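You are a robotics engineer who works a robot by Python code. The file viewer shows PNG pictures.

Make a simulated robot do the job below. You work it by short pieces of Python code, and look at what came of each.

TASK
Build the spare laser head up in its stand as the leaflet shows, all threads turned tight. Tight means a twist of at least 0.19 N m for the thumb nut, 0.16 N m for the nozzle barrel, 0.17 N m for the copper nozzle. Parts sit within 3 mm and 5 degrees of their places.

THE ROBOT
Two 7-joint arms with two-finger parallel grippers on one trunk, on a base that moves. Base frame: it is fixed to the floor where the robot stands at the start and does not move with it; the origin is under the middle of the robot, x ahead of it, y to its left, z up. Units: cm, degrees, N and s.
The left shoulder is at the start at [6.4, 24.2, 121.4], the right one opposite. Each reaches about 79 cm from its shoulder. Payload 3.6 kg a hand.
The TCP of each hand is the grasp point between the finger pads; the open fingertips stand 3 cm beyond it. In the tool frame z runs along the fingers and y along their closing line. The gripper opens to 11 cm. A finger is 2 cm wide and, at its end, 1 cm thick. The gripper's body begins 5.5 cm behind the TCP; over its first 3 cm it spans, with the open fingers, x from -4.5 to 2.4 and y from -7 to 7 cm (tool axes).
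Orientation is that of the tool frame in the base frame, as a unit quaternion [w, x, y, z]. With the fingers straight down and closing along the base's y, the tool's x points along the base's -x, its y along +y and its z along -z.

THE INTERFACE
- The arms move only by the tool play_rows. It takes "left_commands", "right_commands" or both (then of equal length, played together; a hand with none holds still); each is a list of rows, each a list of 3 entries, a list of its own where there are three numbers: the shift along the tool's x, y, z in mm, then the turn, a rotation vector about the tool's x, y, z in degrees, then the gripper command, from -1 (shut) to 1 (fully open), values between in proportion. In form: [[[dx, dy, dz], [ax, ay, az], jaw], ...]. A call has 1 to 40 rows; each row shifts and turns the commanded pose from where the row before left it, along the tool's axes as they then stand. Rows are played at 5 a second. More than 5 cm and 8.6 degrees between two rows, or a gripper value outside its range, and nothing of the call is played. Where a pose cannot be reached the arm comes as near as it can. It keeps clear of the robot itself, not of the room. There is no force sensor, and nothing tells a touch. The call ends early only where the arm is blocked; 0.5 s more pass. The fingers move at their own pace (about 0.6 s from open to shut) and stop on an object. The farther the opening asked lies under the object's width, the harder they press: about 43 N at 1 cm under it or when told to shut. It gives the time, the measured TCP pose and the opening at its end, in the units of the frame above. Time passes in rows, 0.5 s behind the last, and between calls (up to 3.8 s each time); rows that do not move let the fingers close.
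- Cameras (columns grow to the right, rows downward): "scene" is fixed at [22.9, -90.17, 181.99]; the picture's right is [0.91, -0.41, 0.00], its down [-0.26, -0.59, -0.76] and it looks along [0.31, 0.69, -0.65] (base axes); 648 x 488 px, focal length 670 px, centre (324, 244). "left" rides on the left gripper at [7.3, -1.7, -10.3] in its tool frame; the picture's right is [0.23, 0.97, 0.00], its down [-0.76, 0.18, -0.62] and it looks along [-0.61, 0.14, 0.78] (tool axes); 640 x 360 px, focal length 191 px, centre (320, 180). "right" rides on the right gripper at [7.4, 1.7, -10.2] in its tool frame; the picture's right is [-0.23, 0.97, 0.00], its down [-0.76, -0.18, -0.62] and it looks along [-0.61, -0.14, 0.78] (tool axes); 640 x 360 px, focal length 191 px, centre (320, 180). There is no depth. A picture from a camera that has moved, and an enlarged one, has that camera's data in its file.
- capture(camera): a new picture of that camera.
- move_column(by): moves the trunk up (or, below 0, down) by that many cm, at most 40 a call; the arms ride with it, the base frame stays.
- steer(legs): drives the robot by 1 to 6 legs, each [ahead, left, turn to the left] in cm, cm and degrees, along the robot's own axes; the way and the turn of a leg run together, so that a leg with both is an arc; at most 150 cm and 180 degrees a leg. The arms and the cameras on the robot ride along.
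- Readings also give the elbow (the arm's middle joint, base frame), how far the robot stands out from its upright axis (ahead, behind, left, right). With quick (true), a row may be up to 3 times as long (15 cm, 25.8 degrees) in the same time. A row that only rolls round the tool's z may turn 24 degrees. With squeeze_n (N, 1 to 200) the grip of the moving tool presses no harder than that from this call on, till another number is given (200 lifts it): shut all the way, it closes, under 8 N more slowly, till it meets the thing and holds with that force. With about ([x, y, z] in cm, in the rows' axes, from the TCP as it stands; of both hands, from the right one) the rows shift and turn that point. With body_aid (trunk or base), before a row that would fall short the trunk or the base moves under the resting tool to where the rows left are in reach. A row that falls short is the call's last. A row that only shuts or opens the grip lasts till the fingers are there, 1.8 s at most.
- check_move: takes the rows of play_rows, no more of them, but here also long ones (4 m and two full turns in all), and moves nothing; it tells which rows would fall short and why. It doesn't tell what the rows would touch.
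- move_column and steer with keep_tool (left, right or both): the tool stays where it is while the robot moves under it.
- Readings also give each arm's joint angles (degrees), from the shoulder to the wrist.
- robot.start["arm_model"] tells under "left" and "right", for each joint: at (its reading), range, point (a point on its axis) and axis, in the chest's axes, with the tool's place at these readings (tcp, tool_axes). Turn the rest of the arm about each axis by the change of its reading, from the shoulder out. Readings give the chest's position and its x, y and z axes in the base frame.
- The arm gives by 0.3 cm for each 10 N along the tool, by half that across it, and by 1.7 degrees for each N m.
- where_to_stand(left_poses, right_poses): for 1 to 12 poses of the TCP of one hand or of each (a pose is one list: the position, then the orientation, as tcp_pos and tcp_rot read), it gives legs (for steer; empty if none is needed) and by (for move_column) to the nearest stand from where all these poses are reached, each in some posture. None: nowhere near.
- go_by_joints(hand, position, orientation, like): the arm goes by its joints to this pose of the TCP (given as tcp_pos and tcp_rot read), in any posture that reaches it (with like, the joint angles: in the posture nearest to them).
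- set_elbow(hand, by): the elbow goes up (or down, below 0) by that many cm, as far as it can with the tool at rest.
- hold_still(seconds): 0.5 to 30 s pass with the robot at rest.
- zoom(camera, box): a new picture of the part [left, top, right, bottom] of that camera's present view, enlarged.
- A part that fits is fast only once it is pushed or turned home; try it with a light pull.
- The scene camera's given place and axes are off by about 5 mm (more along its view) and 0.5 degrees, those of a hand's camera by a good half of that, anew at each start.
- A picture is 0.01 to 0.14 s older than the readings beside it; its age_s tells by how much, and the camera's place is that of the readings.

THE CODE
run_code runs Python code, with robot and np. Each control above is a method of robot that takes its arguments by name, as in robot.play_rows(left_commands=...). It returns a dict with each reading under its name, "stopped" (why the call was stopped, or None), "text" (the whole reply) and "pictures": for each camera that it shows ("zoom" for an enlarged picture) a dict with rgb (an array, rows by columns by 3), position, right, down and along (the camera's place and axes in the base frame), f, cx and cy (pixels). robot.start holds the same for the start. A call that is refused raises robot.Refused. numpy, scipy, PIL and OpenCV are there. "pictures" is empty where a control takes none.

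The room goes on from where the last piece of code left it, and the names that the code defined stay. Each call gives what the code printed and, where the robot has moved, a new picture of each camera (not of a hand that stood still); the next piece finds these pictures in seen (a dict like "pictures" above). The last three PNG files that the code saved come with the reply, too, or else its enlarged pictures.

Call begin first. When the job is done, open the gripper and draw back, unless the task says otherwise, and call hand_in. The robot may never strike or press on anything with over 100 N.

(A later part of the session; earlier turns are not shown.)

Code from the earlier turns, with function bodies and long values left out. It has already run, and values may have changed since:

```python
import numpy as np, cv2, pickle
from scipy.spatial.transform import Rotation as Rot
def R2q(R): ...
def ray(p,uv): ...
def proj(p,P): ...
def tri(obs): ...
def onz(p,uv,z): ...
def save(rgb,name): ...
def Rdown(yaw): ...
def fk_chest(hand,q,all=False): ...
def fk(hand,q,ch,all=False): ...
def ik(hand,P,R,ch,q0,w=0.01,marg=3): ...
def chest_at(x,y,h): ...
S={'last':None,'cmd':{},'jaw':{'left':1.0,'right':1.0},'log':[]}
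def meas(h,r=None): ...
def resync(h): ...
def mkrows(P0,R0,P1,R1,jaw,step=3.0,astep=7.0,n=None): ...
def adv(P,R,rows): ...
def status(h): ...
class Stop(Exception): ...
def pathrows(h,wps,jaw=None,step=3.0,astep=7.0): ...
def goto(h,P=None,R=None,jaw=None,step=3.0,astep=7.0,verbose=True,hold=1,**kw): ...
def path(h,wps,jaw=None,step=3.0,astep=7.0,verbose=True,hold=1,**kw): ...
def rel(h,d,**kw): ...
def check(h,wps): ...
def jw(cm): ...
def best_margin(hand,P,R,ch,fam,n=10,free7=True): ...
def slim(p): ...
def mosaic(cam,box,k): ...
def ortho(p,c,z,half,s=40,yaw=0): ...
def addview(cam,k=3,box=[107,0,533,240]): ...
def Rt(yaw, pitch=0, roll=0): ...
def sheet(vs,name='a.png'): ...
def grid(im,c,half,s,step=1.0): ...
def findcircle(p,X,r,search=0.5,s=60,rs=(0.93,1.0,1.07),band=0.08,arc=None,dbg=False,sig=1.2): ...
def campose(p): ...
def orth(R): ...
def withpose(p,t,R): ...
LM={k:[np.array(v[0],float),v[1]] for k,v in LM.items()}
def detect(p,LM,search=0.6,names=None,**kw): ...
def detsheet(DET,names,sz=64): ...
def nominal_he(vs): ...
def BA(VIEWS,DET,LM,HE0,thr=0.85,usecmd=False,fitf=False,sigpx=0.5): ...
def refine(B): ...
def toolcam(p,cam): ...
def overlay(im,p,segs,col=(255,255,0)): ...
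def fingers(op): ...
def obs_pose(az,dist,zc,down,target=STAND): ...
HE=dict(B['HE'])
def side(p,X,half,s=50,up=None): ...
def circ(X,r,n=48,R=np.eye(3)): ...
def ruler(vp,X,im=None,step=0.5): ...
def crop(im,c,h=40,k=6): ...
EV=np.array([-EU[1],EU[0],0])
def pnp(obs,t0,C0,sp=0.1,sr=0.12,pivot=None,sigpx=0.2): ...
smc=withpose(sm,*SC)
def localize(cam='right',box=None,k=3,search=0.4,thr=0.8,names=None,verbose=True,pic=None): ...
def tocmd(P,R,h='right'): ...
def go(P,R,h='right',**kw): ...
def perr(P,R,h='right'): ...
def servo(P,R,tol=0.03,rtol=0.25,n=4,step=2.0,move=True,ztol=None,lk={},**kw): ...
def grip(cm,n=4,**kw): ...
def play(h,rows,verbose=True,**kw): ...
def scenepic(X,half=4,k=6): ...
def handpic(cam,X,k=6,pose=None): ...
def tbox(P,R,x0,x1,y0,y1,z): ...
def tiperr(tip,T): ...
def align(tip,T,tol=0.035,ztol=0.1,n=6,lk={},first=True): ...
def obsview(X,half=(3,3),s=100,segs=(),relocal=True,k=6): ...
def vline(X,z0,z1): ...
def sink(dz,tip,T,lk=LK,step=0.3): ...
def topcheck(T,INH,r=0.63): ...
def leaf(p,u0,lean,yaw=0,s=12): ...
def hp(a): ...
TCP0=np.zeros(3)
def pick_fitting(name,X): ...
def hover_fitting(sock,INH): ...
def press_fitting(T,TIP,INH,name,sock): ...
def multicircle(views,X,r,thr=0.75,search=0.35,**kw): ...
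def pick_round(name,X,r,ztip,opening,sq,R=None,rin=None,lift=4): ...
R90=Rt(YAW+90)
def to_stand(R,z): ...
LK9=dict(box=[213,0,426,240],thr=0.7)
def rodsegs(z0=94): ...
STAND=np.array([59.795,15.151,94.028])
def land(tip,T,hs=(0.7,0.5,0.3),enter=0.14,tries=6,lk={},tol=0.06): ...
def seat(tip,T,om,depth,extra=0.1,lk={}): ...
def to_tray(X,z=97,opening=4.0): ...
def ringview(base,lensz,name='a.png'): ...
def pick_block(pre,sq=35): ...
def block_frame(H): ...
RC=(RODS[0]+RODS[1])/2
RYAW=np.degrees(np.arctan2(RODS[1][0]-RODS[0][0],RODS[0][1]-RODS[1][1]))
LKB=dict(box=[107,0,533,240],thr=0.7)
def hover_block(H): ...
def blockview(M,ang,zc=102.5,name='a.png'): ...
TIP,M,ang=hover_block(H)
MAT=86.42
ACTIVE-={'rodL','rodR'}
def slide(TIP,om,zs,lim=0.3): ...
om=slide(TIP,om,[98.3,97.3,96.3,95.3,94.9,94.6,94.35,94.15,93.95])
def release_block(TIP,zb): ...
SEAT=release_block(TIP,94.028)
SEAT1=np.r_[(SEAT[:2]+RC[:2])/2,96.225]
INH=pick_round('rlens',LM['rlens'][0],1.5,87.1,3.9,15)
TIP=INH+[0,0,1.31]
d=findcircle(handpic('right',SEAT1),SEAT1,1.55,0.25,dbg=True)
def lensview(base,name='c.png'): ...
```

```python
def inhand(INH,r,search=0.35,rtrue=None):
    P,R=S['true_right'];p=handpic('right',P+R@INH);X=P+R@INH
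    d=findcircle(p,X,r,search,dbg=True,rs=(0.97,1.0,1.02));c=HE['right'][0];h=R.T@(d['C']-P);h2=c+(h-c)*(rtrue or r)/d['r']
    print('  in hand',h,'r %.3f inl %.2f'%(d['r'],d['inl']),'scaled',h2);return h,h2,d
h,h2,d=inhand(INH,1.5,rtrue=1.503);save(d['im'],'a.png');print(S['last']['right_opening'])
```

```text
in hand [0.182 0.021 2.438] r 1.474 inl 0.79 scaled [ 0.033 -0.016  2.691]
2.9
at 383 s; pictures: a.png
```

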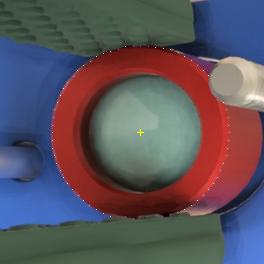

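```python
INH=np.array([0.04,-0.015,2.66]);TIP=INH+[0,0,1.31]
om=land(TIP,SEAT1,hs=(0.3,),enter=0.16,lk=LK9)
inhand(INH,1.5,rtrue=1.503)
seat(TIP,SEAT1,om,0.48,0.12,lk=LK9)
inhand(INH,1.5,rtrue=1.503)
lensview(SEAT1)
```

```text
h 0.3 err [-0.074 -0.014  0.342]
  try 0 err [ 0.031  0.    -0.147] lag [0.03 0.   0.01]
  in hand [ 0.051 -0.007  2.66 ] r 1.499 inl 0.74 scaled [ 0.028 -0.012  2.699]
  seat 0.38 err [ 0.002 -0.003 -0.343] lag [ 0.   -0.    0.04]
  seat 0.6 err [ 0.001 -0.038 -0.434] lag [ 0.   -0.04  0.17]
  in hand [ 0.051 -0.007  2.66 ] r 1.498 inl 0.76 scaled [ 0.025 -0.014  2.704]
 loc left [ 56.314  32.29  103.305] sd [0.023 0.062 0.041] vs read [-0.09  0.05 -0.12] n 4 e med 0.12 max 0.81 grL
at 387 s; pictures: scene, right, c.png
```

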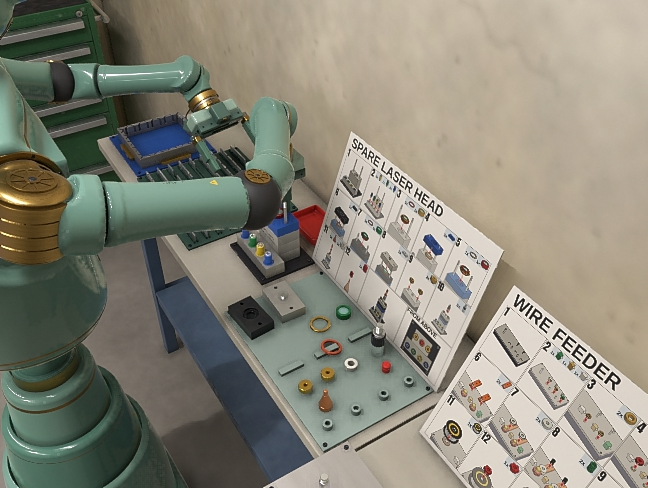

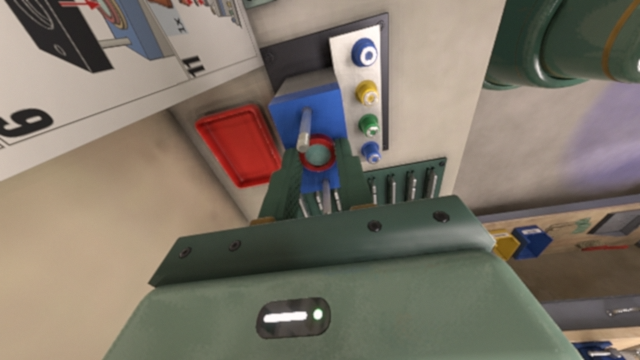

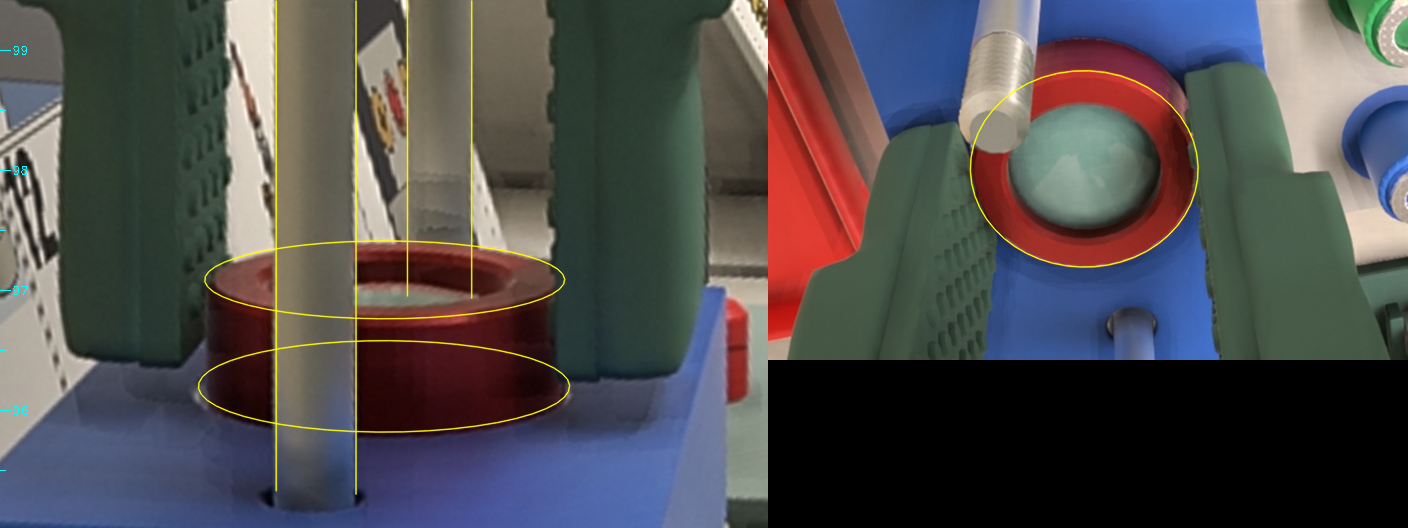

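```python
def release_round(TIP,T,opening,r,ztop,press=0.12):
    if press: sink(press,TIP,T,lk=LK9);sink(-press-0.12,TIP,T,lk=LK9)
    grip(opening,5);rel('right',[0,0,2.5],step=0.7,verbose=False,hold=3)
    localize(**LK9);X=T+[0,0,ztop]
    p=handpic('right',X);d=findcircle(p,X,r,0.3);print('placed',d['C']-T,d['r'],d['inl'])
    vp=obsview(T+[0,0,1],(3.2,2.2),120,[circ(X,r)])
    save(np.hstack([vp['im'],np.pad(p['rgb'],((0,vp['im'].shape[0]-360),(0,0),(0,0)))]),'a.png')
    rel('right',[0,0,108-S['true_right'][0][2]],step=2,verbose=False)
    return d['C']
LT=release_round(TIP,SEAT1,3.9,1.5,0.84)
X=LM['brass'][0].copy()
to_tray(X,z=95,opening=5)
p=handpic('right',X);save(p['rgb'],'b.png')
vp=side(smc,X,(3,3),100);save(ruler(vp,X,overlay(vp['rgb'],vp,[circ(X,1.97),circ(np.r_[X[:2],MAT],1.97)])),'c.png')
```

```text
sink 0.12 tip [ 0.012 -0.037 -0.45 ] lag [ 0.083 -0.233  0.566] open 2.9
  sink -0.24 tip [-0.032 -0.004 -0.421] lag [ 0.038 -0.2    0.354] open 2.9
right t=390.4 pos=[59.85 15.14 99.78] d=[ 0.124 -0.237  0.361] drot=[-0.02  0.32  0.12] open=3.89 q=[78, 10, -85, 68, 108, -105, 3]
 loc right [ 59.768  15.109 102.239] sd [0.007 0.018 0.015] vs read [ 0.05 -0.02  0.1 ] n 5 e med 0.29 max 1.18 t_B2
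placed [-0.023 -0.011  0.84 ] 1.5010955225945197 0.9444444444444444
 loc left [ 56.335  32.293 103.328] sd [0.023 0.062 0.041] vs read [-0.08  0.05 -0.11] n 4 e med 0.18 max 1.05 grL
right t=398.8 pos=[58.79 -9.15 95.29] d=[ 0.049 -0.178  0.29 ] drot=[0.1  0.24 0.  ] open=5.02 q=[78, 49, -96, 94, 104, -87, 75]
 loc right [58.76  -9.254 95.175] sd [0.007 0.009 0.006] vs read [-0.03 -0.1  -0.12] n 6 e med 0.15 max 0.86 c_b2
at 399 s; pictures: scene, right, a.png, b.png, c.png
```

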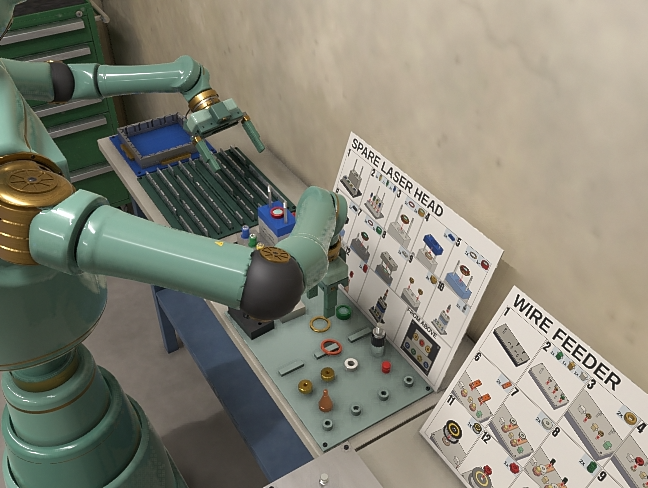

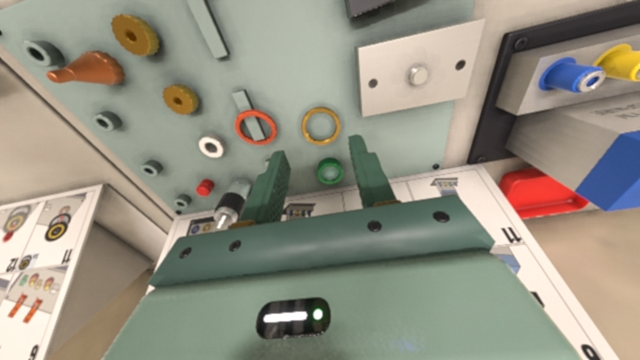

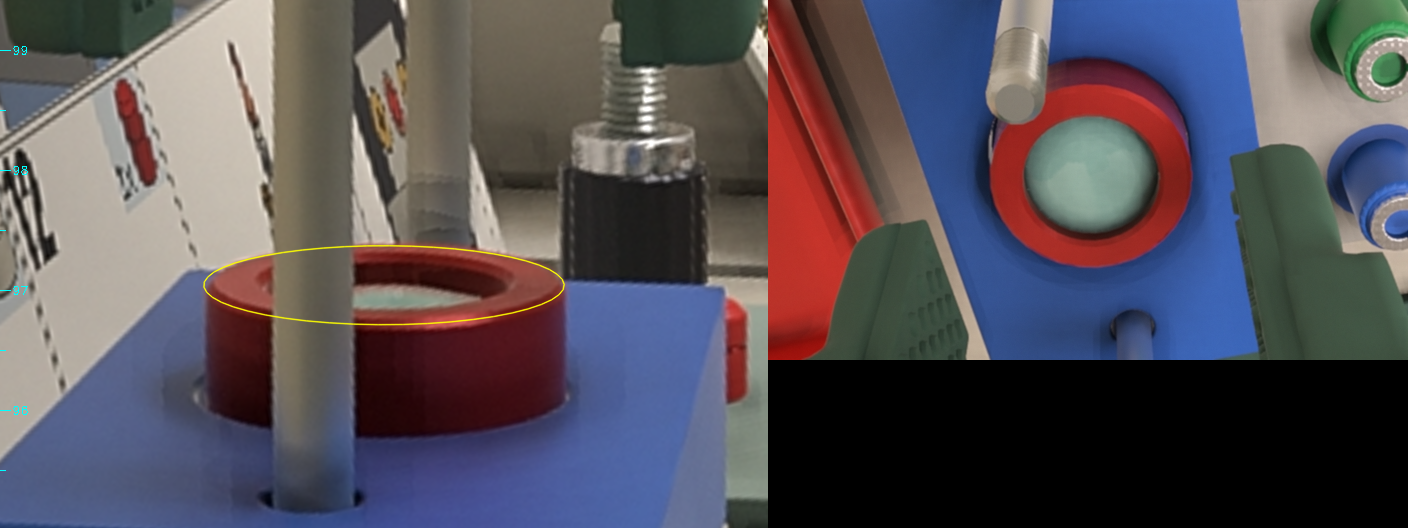

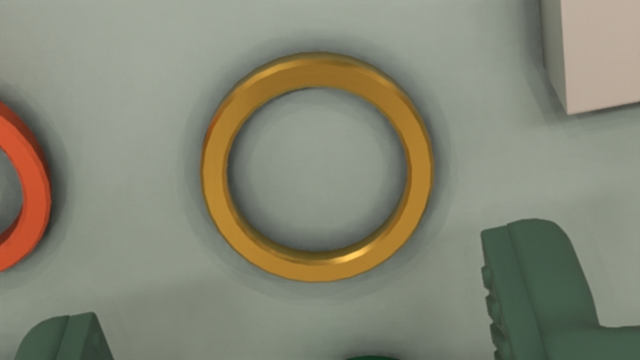

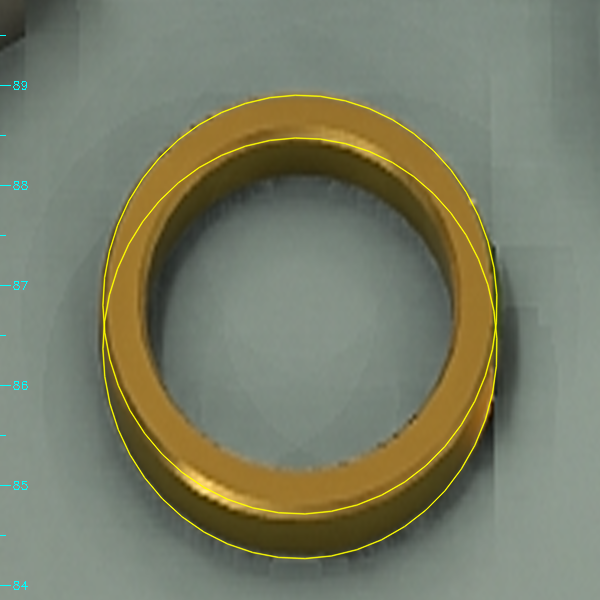

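```python
d=findcircle(p,X,1.968,0.3);print(d['C'],d['r'],d['inl']);X=d['C']
ACTIVE.discard('brass')
goto('right',jaw=jw(4.7),verbose=False)
align(TCP0,[X[0],X[1],91.0],tol=0.08,ztol=0.3,first=False)
align(TCP0,[X[0],X[1],89.9],tol=0.05,ztol=0.15,first=False,n=4)
for i in range(5):
    rel('right',[0,0,-0.15],hold=3,verbose=False);P,R=localize(verbose=False);print(P,P-S['cmd']['right'][0])
```

```text
[58.717 -8.98  86.857] 1.9878091946214544 0.9166666666666666
  tip err [ 0.044 -0.274  4.175]
  tip err [0.018 0.11  0.005]
  tip err [0.026 0.018 0.065]
  tip err [0.026 0.018 1.165]
  tip err [-0.106 -0.087 -0.039]
  tip err [-0.028  0.015  0.027]
[58.771 -8.946 89.825] [ 0.012 -0.207  0.282]
[58.807 -8.93  89.672] [ 0.048 -0.191  0.278]
[58.76  -8.877 89.569] [ 0.    -0.139  0.326]
[58.758 -8.869 89.562] [-0.001 -0.13   0.468]
[58.754 -8.871 89.564] [-0.005 -0.132  0.621]
at 409 s; pictures: scene, right, 1245_zoom.png, 1246_zoom.png, 1247_zoom.png
```

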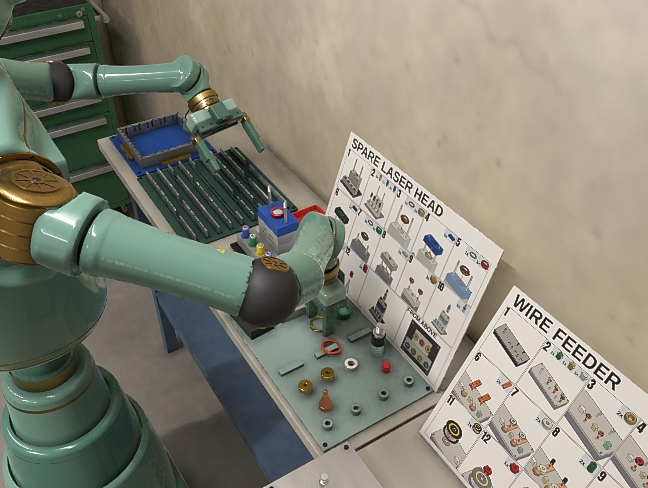

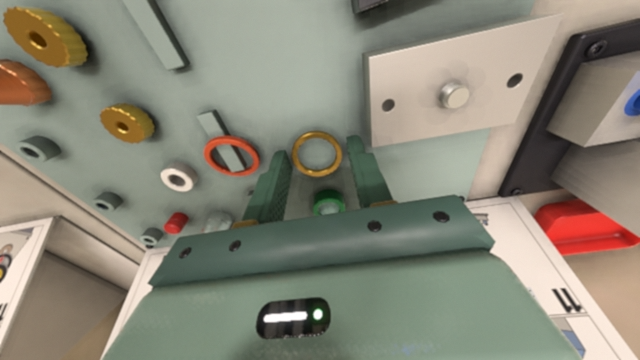

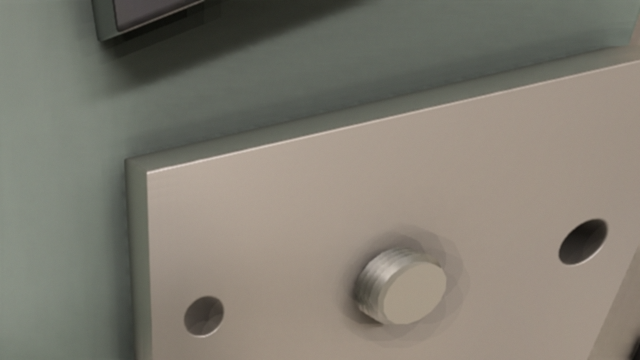

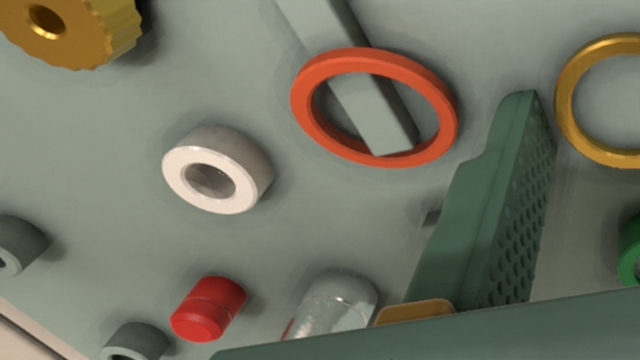

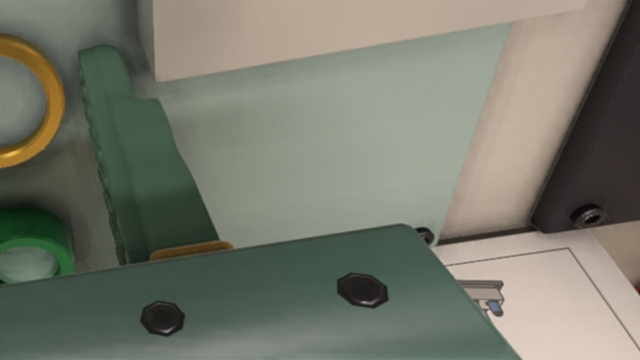

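```python
FT=3.145
rel('right',[-0.02,-0.08,0.36],hold=3,verbose=False);P,R=localize()
for i in range(3):
    if P[2]<89.63: break
    rel('right',[0,0,-0.06],hold=3,verbose=False);P,R=localize()
grip(None,7,squeeze_n=25);P,R=localize()
d=findcircle(handpic('right',X),X,1.975,0.3);INH=R.T@(d['C']-P);print(INH,d['r'],d['inl']);rb=d['r']
rel('right',[0,0,1.5],step=0.4,hold=0,verbose=False);rel('right',[0,0,2.5],step=1,hold=2)
localize();h,h2,d=inhand(INH,rb);save(d['im'],'a.png')
P,R=S['true_right'];save(handpic('right',P+R@INH)['rgb'],'b.png')
```

```text
loc right [58.758 -8.932 89.577] sd [0.003 0.004 0.005] vs read [ 0.13 -0.03  0.05] n 3 e med 0.05 max 0.10 grR
right t=411.5 pos=[58.71 -8.95 89.64] d=[-0.029 -0.131  0.336] drot=[-0.01  0.11  0.  ] open=3.79 q=[72, 45, -96, 88, 97, -80, 71]
 loc right [58.734 -9.001 89.574] sd [0.003 0.004 0.005] vs read [ 0.02 -0.05 -0.07] n 3 e med 0.07 max 0.09 grR
[ 0.017 -0.003  2.717] 1.9974556666037535 0.7638888888888888
right t=413.7 pos=[58.74 -8.96 93.56] d=[ 0.001 -0.141  0.256] drot=[0.09 0.35 0.  ] open=3.79 q=[76, 48, -95, 92, 102, -86, 74]
 loc right [58.827 -9.017 93.583] sd [0.008 0.008 0.008] vs read [ 0.09 -0.06  0.02] n 4 e med 0.17 max 0.58 cer
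  in hand [-0.002  0.001  2.717] r 1.987 inl 0.74 scaled [-0.042 -0.008  2.785]
at 414 s; pictures: scene, right, a.png, b.png
```

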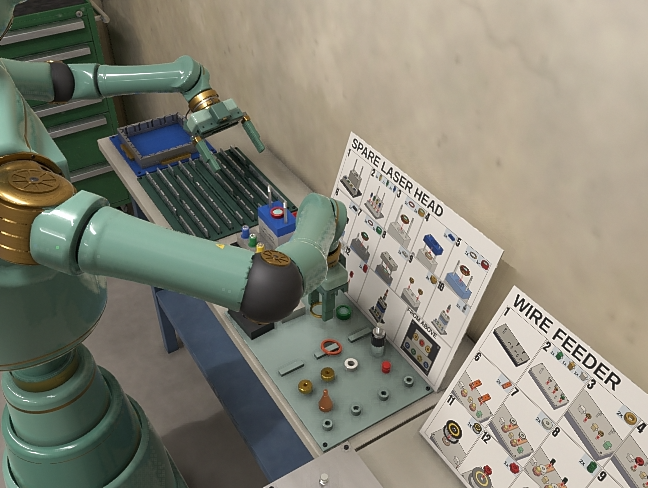

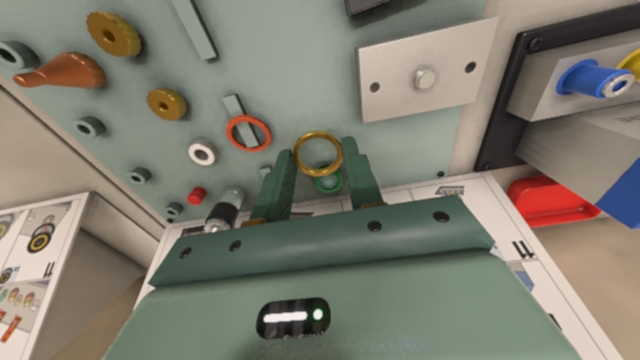

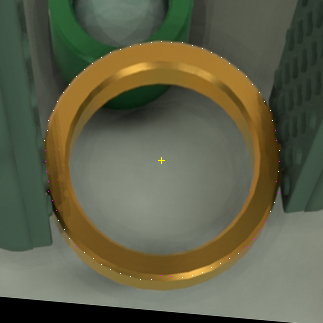

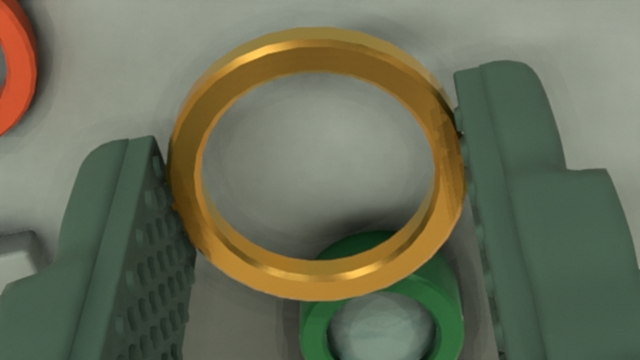

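```python
def to_stand(R,z):
    c=S['cmd']['right'][0]
    path('right',[([min(c[0],60),c[1],101],None),([56,-6,107.5],R),([57,6,108],R),([STAND[0],STAND[1],108],R)],hold=3,step=1.5,astep=4)
    localize();align(TCP0,[STAND[0],STAND[1],107.5],tol=0.1,ztol=1,first=False)
    rel('right',[0,0,z-S['true_right'][0][2]],step=0.7,hold=3)
INH=np.array([0.005,-0.003,2.717]);TIP=INH+[0,0,0.437]
to_stand(R90,102.5)
localize(**LK9);inhand(INH,1.99)
align(TIP,LT+[0,0,0.6],lk=LK9,tol=0.05,ztol=0.2,n=3,first=False)
ringview(SEAT1,0.84)
```

```text
right t=423.8 pos=[ 59.82  14.83 108.22] d=[ 0.025 -0.321  0.22 ] drot=[0.23 0.26 0.28] open=3.79 q=[89, 12, -86, 73, 121, -111, 9]
 loc right [ 59.842  14.983 108.259] sd [0.026 0.025 0.033] vs read [0.02 0.15 0.04] n 4 e med 0.22 max 0.53 t_Y
  tip err [ 0.047 -0.168  0.759]
  tip err [-0.001 -0.059  0.023]
right t=427.0 pos=[ 59.72  15.36 102.51] d=[-0.028  0.041  0.292] drot=[0.23 0.26 0.28] open=3.79 q=[82, 10, -87, 70, 112, -105, 5]
 loc right [ 59.75   15.296 102.488] sd [0.006 0.016 0.014] vs read [ 0.03 -0.06 -0.02] n 5 e med 0.28 max 0.67 t_Y
  in hand [-0.044 -0.019  2.717] r 1.955 inl 0.78 scaled [-0.184 -0.053  2.952]
  tip err [-0.038  0.173  1.669]
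  tip err [ 0.075 -0.026  0.053]
  tip err [-0.007 -0.068  0.001]
 loc left [ 56.326  32.282 103.284] sd [0.02  0.062 0.038] vs read [ 0.04  0.08 -0.12] n 5 e med 0.17 max 0.51 grL
at 429 s; pictures: scene, right, a.png
```

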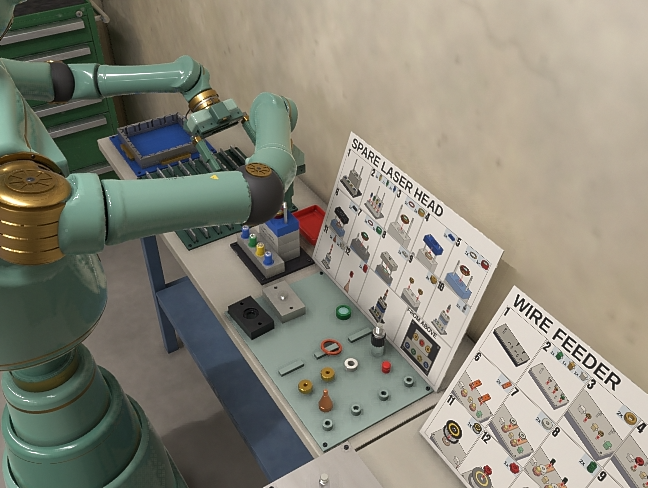

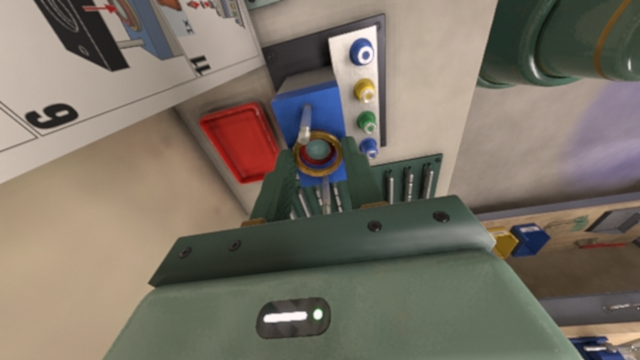

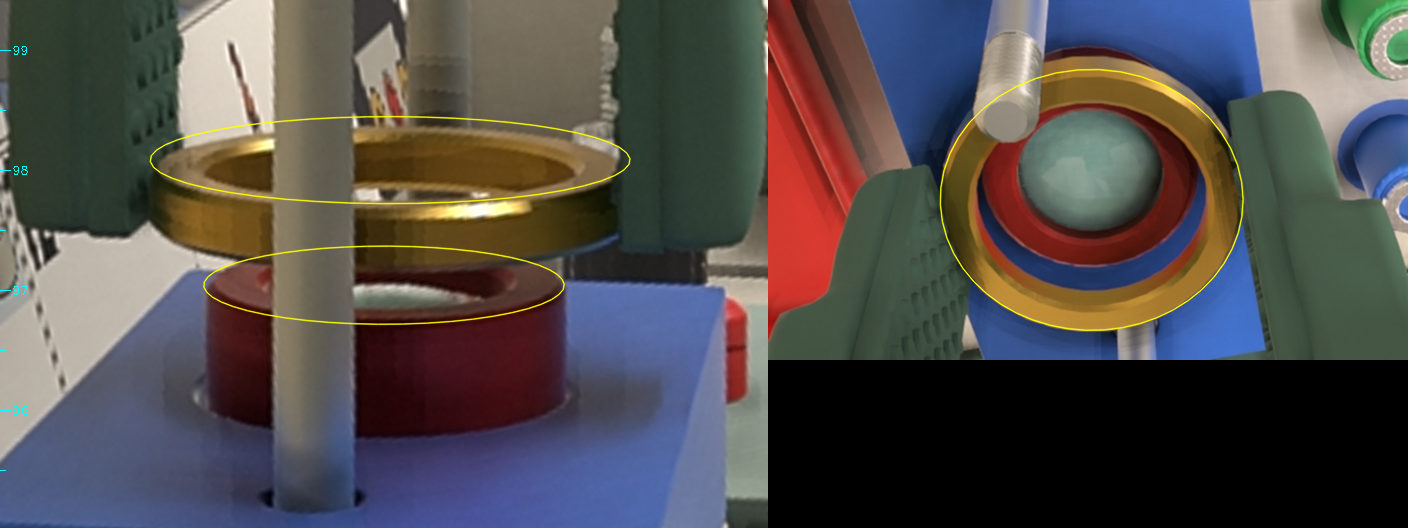

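```python
om=land(TIP,LT,hs=(0.45,0.3,0.15),enter=0.2,lk=LK9,tol=0.08)
ringview(SEAT1,0.84,'a.png')
```

```text
h 0.45 err [0.048 0.079 0.294]
  h 0.3 err [ 0.091 -0.023  0.462]
  h 0.15 err [-0.027 -0.012  0.157]
  try 0 err [-0.076 -0.027 -0.243] lag [-0.08 -0.03 -0.04]
 loc left [ 56.338  32.263 103.302] sd [0.023 0.062 0.041] vs read [ 0.04  0.06 -0.09] n 4 e med 0.23 max 0.92 grL
at 433 s; pictures: scene, right, a.png
```

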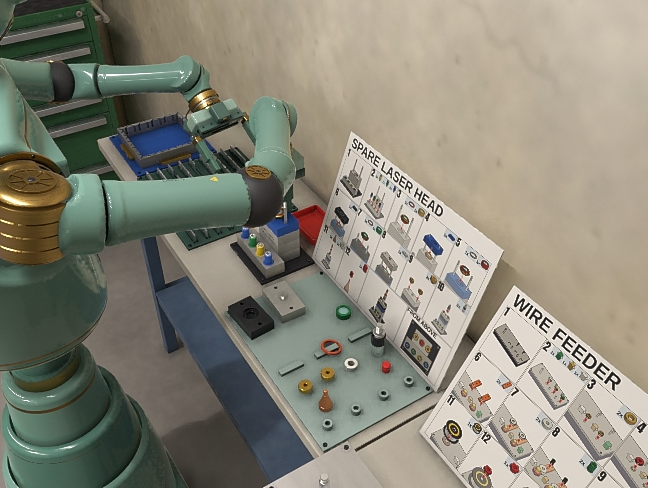

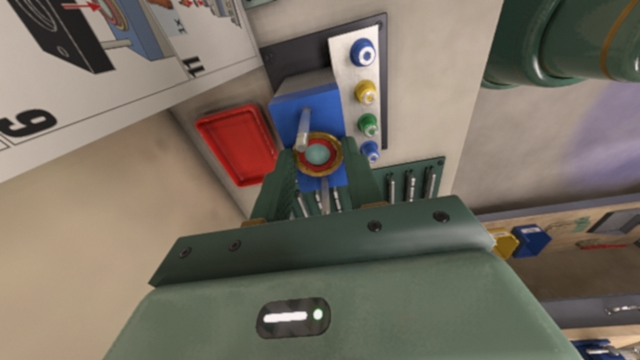

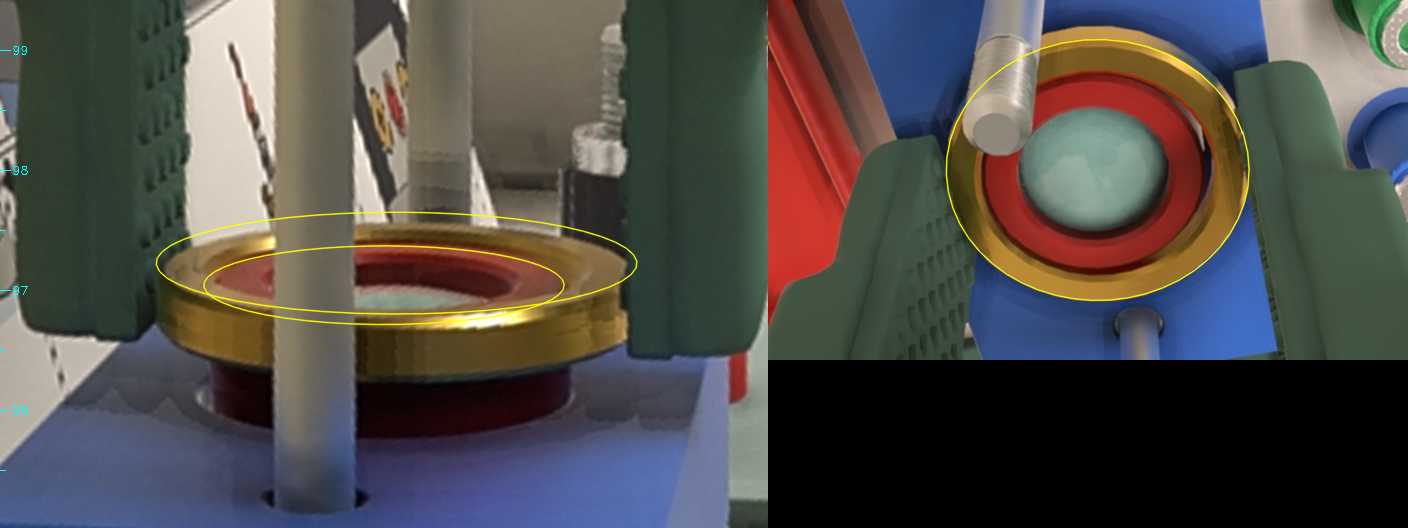

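```python
om=om+[-0.05,-0.01,0]
seat(TIP,LT,om,0.65,0.17,lk=LK9)
release_round(TIP,SEAT1,4.9,1.98,0.44,press=0);
```

```text
seat 0.55 err [ 0.01   0.03  -0.589] lag [ 0.01  0.03 -0.04]
  seat 0.82 err [-0.056 -0.091 -0.783] lag [-0.06 -0.09  0.04]
right t=436.9 pos=[59.74 14.99 99.33] d=[ 0.096 -0.21   0.262] drot=[0.24 0.1  0.12] open=4.93 q=[79, 10, -87, 69, 108, -102, 2]
 loc right [ 59.764  14.959 101.835] sd [0.007 0.019 0.015] vs read [-0.11 -0.01  0.07] n 3 e med 0.17 max 1.39 t_B2
placed [-0.07  -0.064  0.44 ] 2.0017751588864776 0.9444444444444444
 loc left [ 56.312  32.242 103.289] sd [0.023 0.062 0.041] vs read [ 0.02  0.05 -0.11] n 4 e med 0.28 max 0.86 grL
at 440 s; pictures: scene, right, a.png
```

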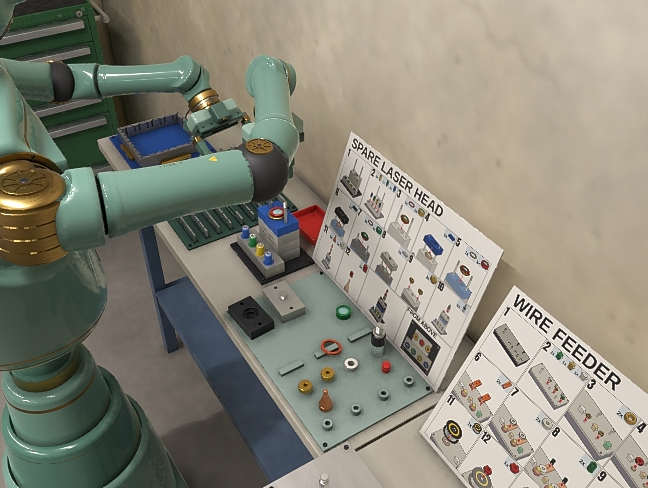

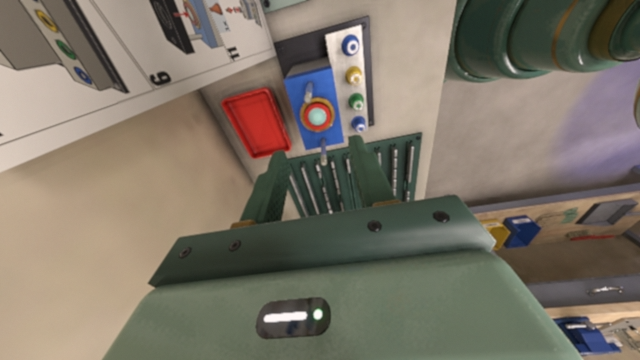

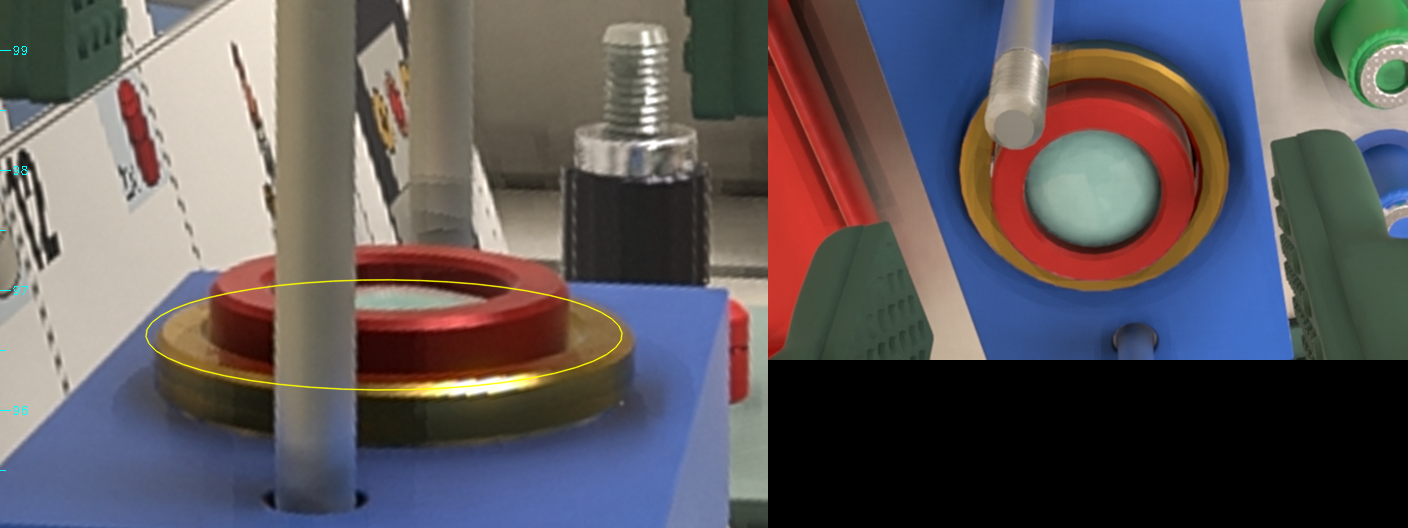

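```python
H=pick_block('bk')
ACTIVE-={'rodL','rodR'}
TIP,M,ang=hover_block(H);TIP=M+[0,0,2.2]
P,R=S['true_right']
for h in H:
    X=P+R@h;d=findcircle(handpic('right',X),X,0.36,0.3);print('shift in hand',R.T@(d['C']-P)-h,d['inl'])
blockview(M,ang,name='b.png')
```

```text
right t=444.9 pos=[46.98 -2.83 94.23] d=[ 0.049 -0.253  0.23 ] drot=[ 0.1   0.13 -0.03] open=9.51 q=[80, 46, -106, 118, 93, -85, 99]
 loc right [46.894 -2.808 94.176] sd [0.009 0.009 0.016] vs read [-0.09  0.02 -0.05] n 4 e med 0.11 max 0.19 grL
  tip err [-0.037 -0.231  1.376]
  tip err [-0.031  0.103 -0.026]
[('bkL', array([0.13, 0.02, 0.  ])), ('bkR', array([0.13, 0.01, 0.  ]))]
 loc right [46.915 -2.476 90.48 ] sd [0.009 0.005 0.014] vs read [-0.07 -0.04 -0.15] n 2 e med 0.04 max 0.04 bkL
  tip err [-0.016  0.101  0.135]
  tip err [0.032 0.029 0.049]
right t=450.4 pos=[46.91 -2.48 90.52] d=[-0.075 -0.034  0.36 ] drot=[ 0.1   0.13 -0.15] open=8.56 q=[75, 44, -107, 113, 88, -81, 97]
Traceback (most recent call last):
  File "code77", line 2, in <module>
    H=pick_block('bk')
  File "code61", line 12, in pick_block
    grip(None,7,squeeze_n=sq);P,Rr=localize()
                                   ~~~~~~~~^^
Stop: no landmarks
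at 450 s; pictures: scene, right, 1352_zoom.png, 1353_zoom.png, 1354_zoom.png
```

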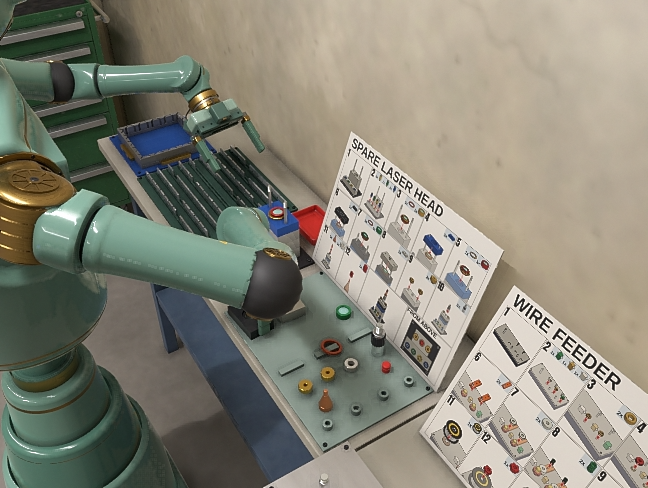

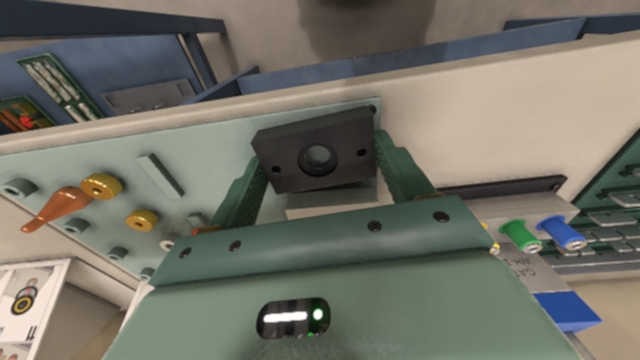

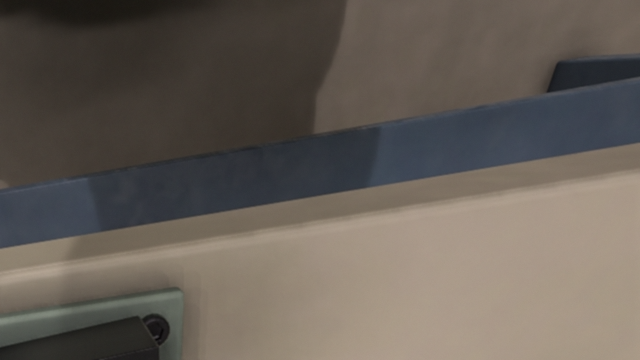

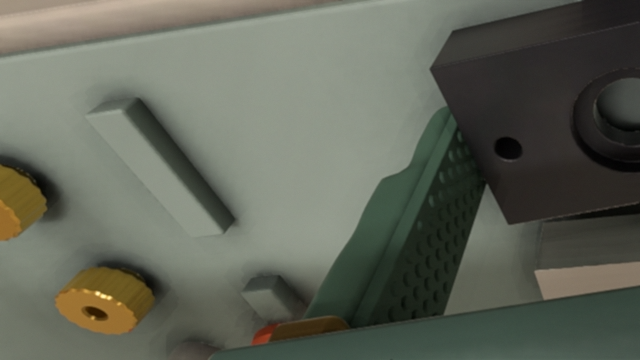

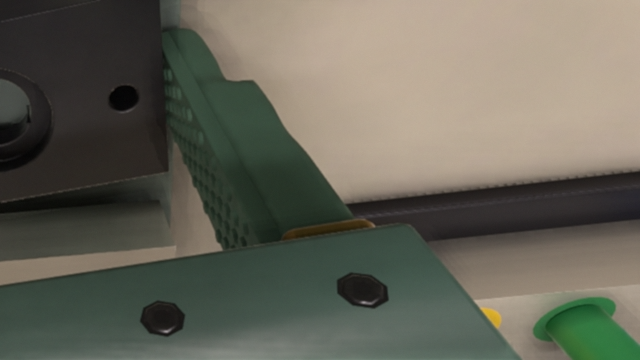

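```python
def holes(hs):
    P,R=S['true_right'];o=[]
    for h in hs:
        X=P+R@h;d=findcircle(handpic('right',X),X,0.365,0.3);o.append(R.T@(d['C']-P));print('  hole',o[-1],d['r'],d['inl'])
    return o
H=holes([np.array([0,3.31,1.78]),np.array([0,-3.31,1.78])])
rel('right',[0,0,1.5],step=0.5,hold=0,verbose=False);rel('right',[0,0,4.5],hold=2,step=1.5)
localize();H=holes(H)
ACTIVE-={'rodL','rodR'}
TIP,M,ang=hover_block(H);TIP=M+[0,0,2.2]
H2=holes(H)
blockview(M,ang,name='b.png')
```

```text
hole [0.121 3.293 1.78 ] 0.36160505631652423 0.9444444444444444
  hole [ 0.097 -3.288  1.78 ] 0.3622724947801687 0.9722222222222222
right t=452.4 pos=[47.04 -2.59 96.42] d=[ 0.055 -0.144  0.26 ] drot=[ 0.1   0.13 -0.15] open=8.56 q=[83, 46, -106, 120, 97, -88, 100]
 loc right [46.983 -2.572 96.411] sd [0.027 0.018 0.031] vs read [-0.06  0.02 -0.01] n 2 e med 0.04 max 0.05 grL
  hole [0.468 3.226 1.781] 0.3483949426846208 0.9583333333333334
  hole [ 0.463 -3.048  1.781] 0.3491062359003454 0.9722222222222222
block centre [ 0.068 -0.009  2.444] yaw in hand 0.04588572444778388
right t=455.8 pos=[ 59.89  15.04 108.4 ] d=[ 0.093 -0.111  0.4  ] drot=[-0.02  0.34  0.1 ] open=8.56 q=[96, 11, -98, 72, 126, -100, 94]
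 loc right [ 59.852  15.155 108.401] sd [0.024 0.019 0.025] vs read [-0.04  0.12  0.  ] n 6 e med 0.15 max 0.75 t_Y
rot err [0.1   0.338 0.122]
 loc right [ 59.866  15.072 108.376] sd [0.024 0.019 0.025] vs read [0.13 0.04 0.01] n 6 e med 0.13 max 0.55 t_Y
rot err [0.078 0.305 0.133]
  tip err [-0.023 -0.091  1.303]
  tip err [ 0.078  0.009 -0.158]
  tip err [-0.065 -0.058  0.109]
  tip err [ 0.008 -0.037  0.074]
  hole [0.472 3.226 1.781] 0.3454981156720775 0.9583333333333334
  hole [ 0.466 -3.047  1.781] 0.3468596288171053 0.9722222222222222
 loc left [ 56.335  32.274 103.299] sd [0.023 0.062 0.041] vs read [ 0.03  0.07 -0.09] n 4 e med 0.16 max 0.95 grL
holes vs rods [array([-0.001, -0.038,  0.772]), array([ 0.016, -0.035,  0.776])]
at 460 s; pictures: scene, right, b.png
```

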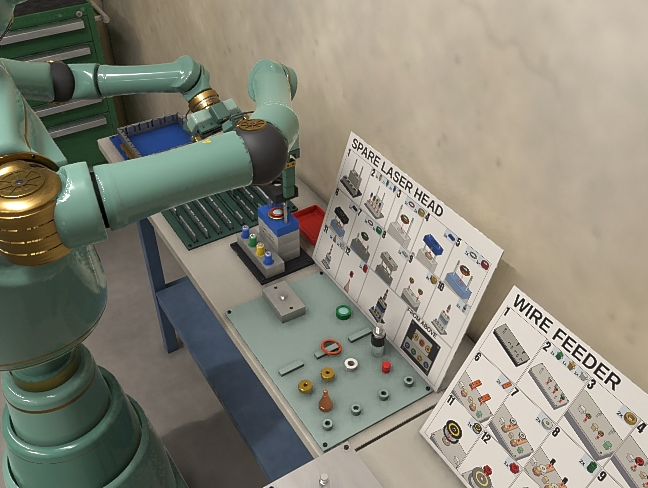

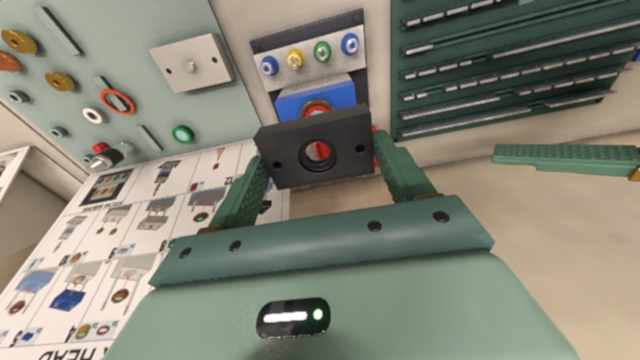

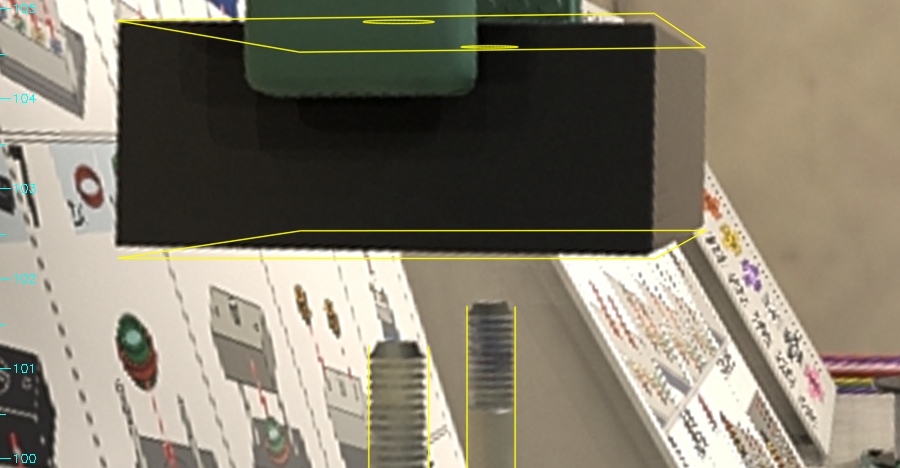

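```python
grip(None,2,squeeze_n=43)
TIP=M+[-0.044,0,2.2]
goto('right',None,Rot.from_rotvec(np.radians(0.8)*EV).as_matrix()@S['cmd']['right'][1],hold=3)
H2=holes(H)
om=land(TIP,RC,hs=(0.5,0.3),enter=0.25,lk=LKB,tol=0.07)
om=slide(TIP,om,[100.9,100.5,100.25,100.0,99.6])
blockview(M,ang,101)
```

```text
right t=460.4 pos=[ 59.87  15.03 107.08] d=[ 0.095 -0.233  0.28 ] drot=[-0.04  0.23  0.3 ] open=8.55 q=[95, 11, -98, 72, 124, -99, 93]
right t=461.3 pos=[ 59.83  15.09 107.02] d=[ 0.055 -0.173  0.22 ] drot=[-0.22  0.34  0.3 ] open=8.55 q=[95, 10, -98, 71, 125, -100, 93]
  hole [0.472 3.226 1.781] 0.34495121865936024 0.9583333333333334
  hole [ 0.466 -3.046  1.781] 0.3464747351228021 0.9722222222222222
  h 0.5 err [-0.05  -0.087  0.562]
  h 0.3 err [ 0.008 -0.006  0.308]
  try 0 err [-0.008  0.014 -0.275] lag [-0.01  0.01 -0.03]
  z 100.9 err [-0.039  0.013  0.061] lag [-0.04  0.01  0.06] rot [-0.34  0.87  0.13]
  z 100.5 err [-0.015 -0.071  0.033] lag [-0.02 -0.07  0.03] rot [-0.32  0.78  0.15]
  z 100.25 err [-0.041  0.001  0.074] lag [-0.04  0.    0.07] rot [-0.26  0.78  0.15]
  z 100.0 err [ 0.013  0.031 -0.017] lag [ 0.01  0.03 -0.02] rot [-0.34  0.87  0.18]
  z 99.6 err [-0.002 -0.045 -0.053] lag [-0.   -0.05 -0.05] rot [-0.32  0.82  0.15]
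 loc left [ 56.342  32.257 103.299] sd [0.023 0.062 0.041] vs read [ 0.04  0.07 -0.09] n 4 e med 0.30 max 0.92 grL
holes vs rods [array([-0.056, -0.053, -2.199]), array([-0.039, -0.051, -2.165])]
at 469 s; pictures: scene, right, a.png
```

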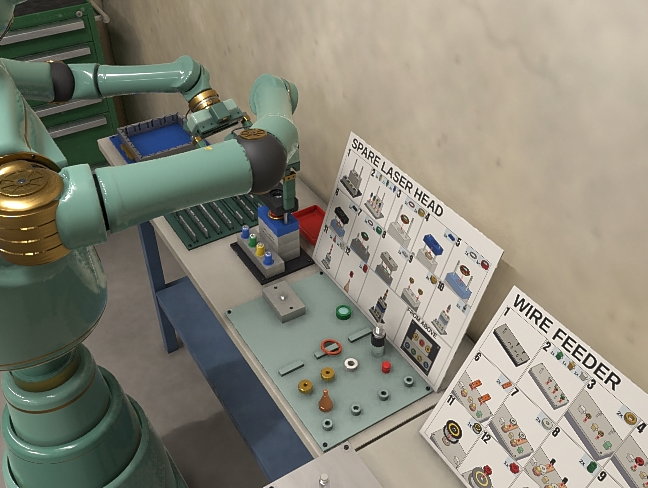

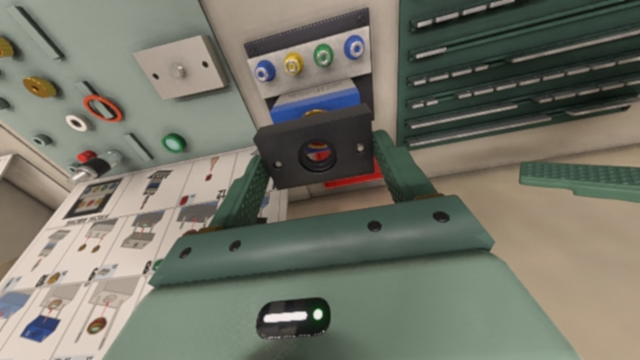

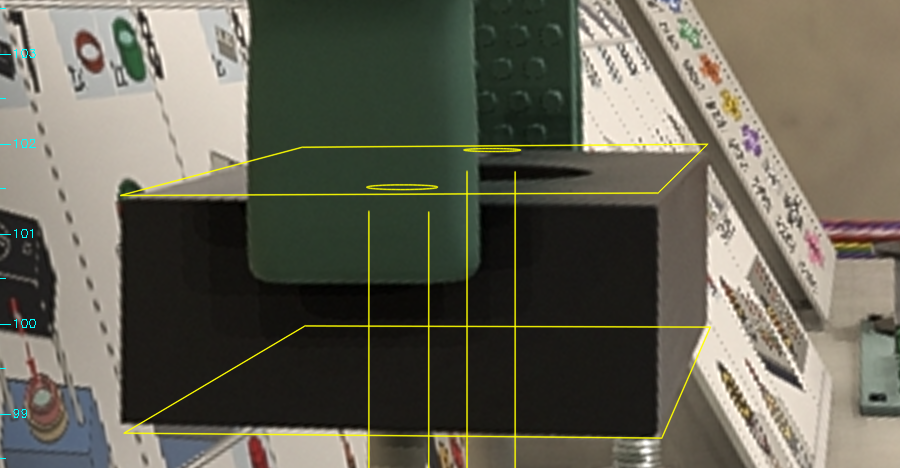

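```python
om=slide(TIP,om,[98.6,97.6,97.1,96.8,96.55,96.35,96.15])
assert tiperr(TIP,np.r_[RC[:2],96.225])[2]<0.15
SEAT=release_block(TIP,96.225)
```

```text
z 98.6 err [ 0.001  0.07  -0.007] lag [ 0.    0.07 -0.01] rot [-0.42  0.79  0.13]
  z 97.6 err [ 0.061  0.02  -0.078] lag [ 0.06  0.02 -0.08] rot [-0.38  0.87  0.13]
  z 97.1 err [ 0.023 -0.013  0.025] lag [ 0.02 -0.01  0.03] rot [-0.34  0.82  0.16]
  z 96.8 err [-0.034  0.015 -0.068] lag [-0.03  0.02 -0.07] rot [-0.38  0.8   0.1 ]
  z 96.55 err [ 0.028  0.033 -0.013] lag [ 0.03  0.03 -0.01] rot [-0.39  0.9   0.18]
  z 96.35 err [-0.027 -0.031  0.026] lag [-0.03 -0.03  0.03] rot [-0.4   0.76  0.12]
  z 96.15 err [ 0.01  -0.022  0.123] lag [ 0.01 -0.02  0.12] rot [-0.17  0.89  0.16]
  sink 0.3 tip [ 0.005 -0.027  0.029] lag [ 0.079 -0.122  0.714] open 8.55
  sink -0.35 tip [-0.046  0.023  0.045] lag [ 0.018 -0.064  0.38 ] open 8.55
right t=478.2 pos=[ 59.76  15.14 100.85] d=[-0.067 -0.125  0.317] drot=[0.11 0.47 0.07] open=9.82 q=[88, 9, -100, 68, 117, -94, 89]
 loc right [ 59.944  15.232 105.425] sd [0.014 0.009 0.019] vs read [0.02 0.17 0.07] n 8 e med 0.17 max 0.61 t_Y
 loc left [ 56.321  32.28  103.274] sd [0.021 0.063 0.039] vs read [ 0.03  0.08 -0.13] n 5 e med 0.26 max 0.50 grL
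seat [-0.043  0.012  0.   ] 1.5513161977292416 0.9166666666666666
at 481 s; pictures: scene, right, a.png, b.png
```

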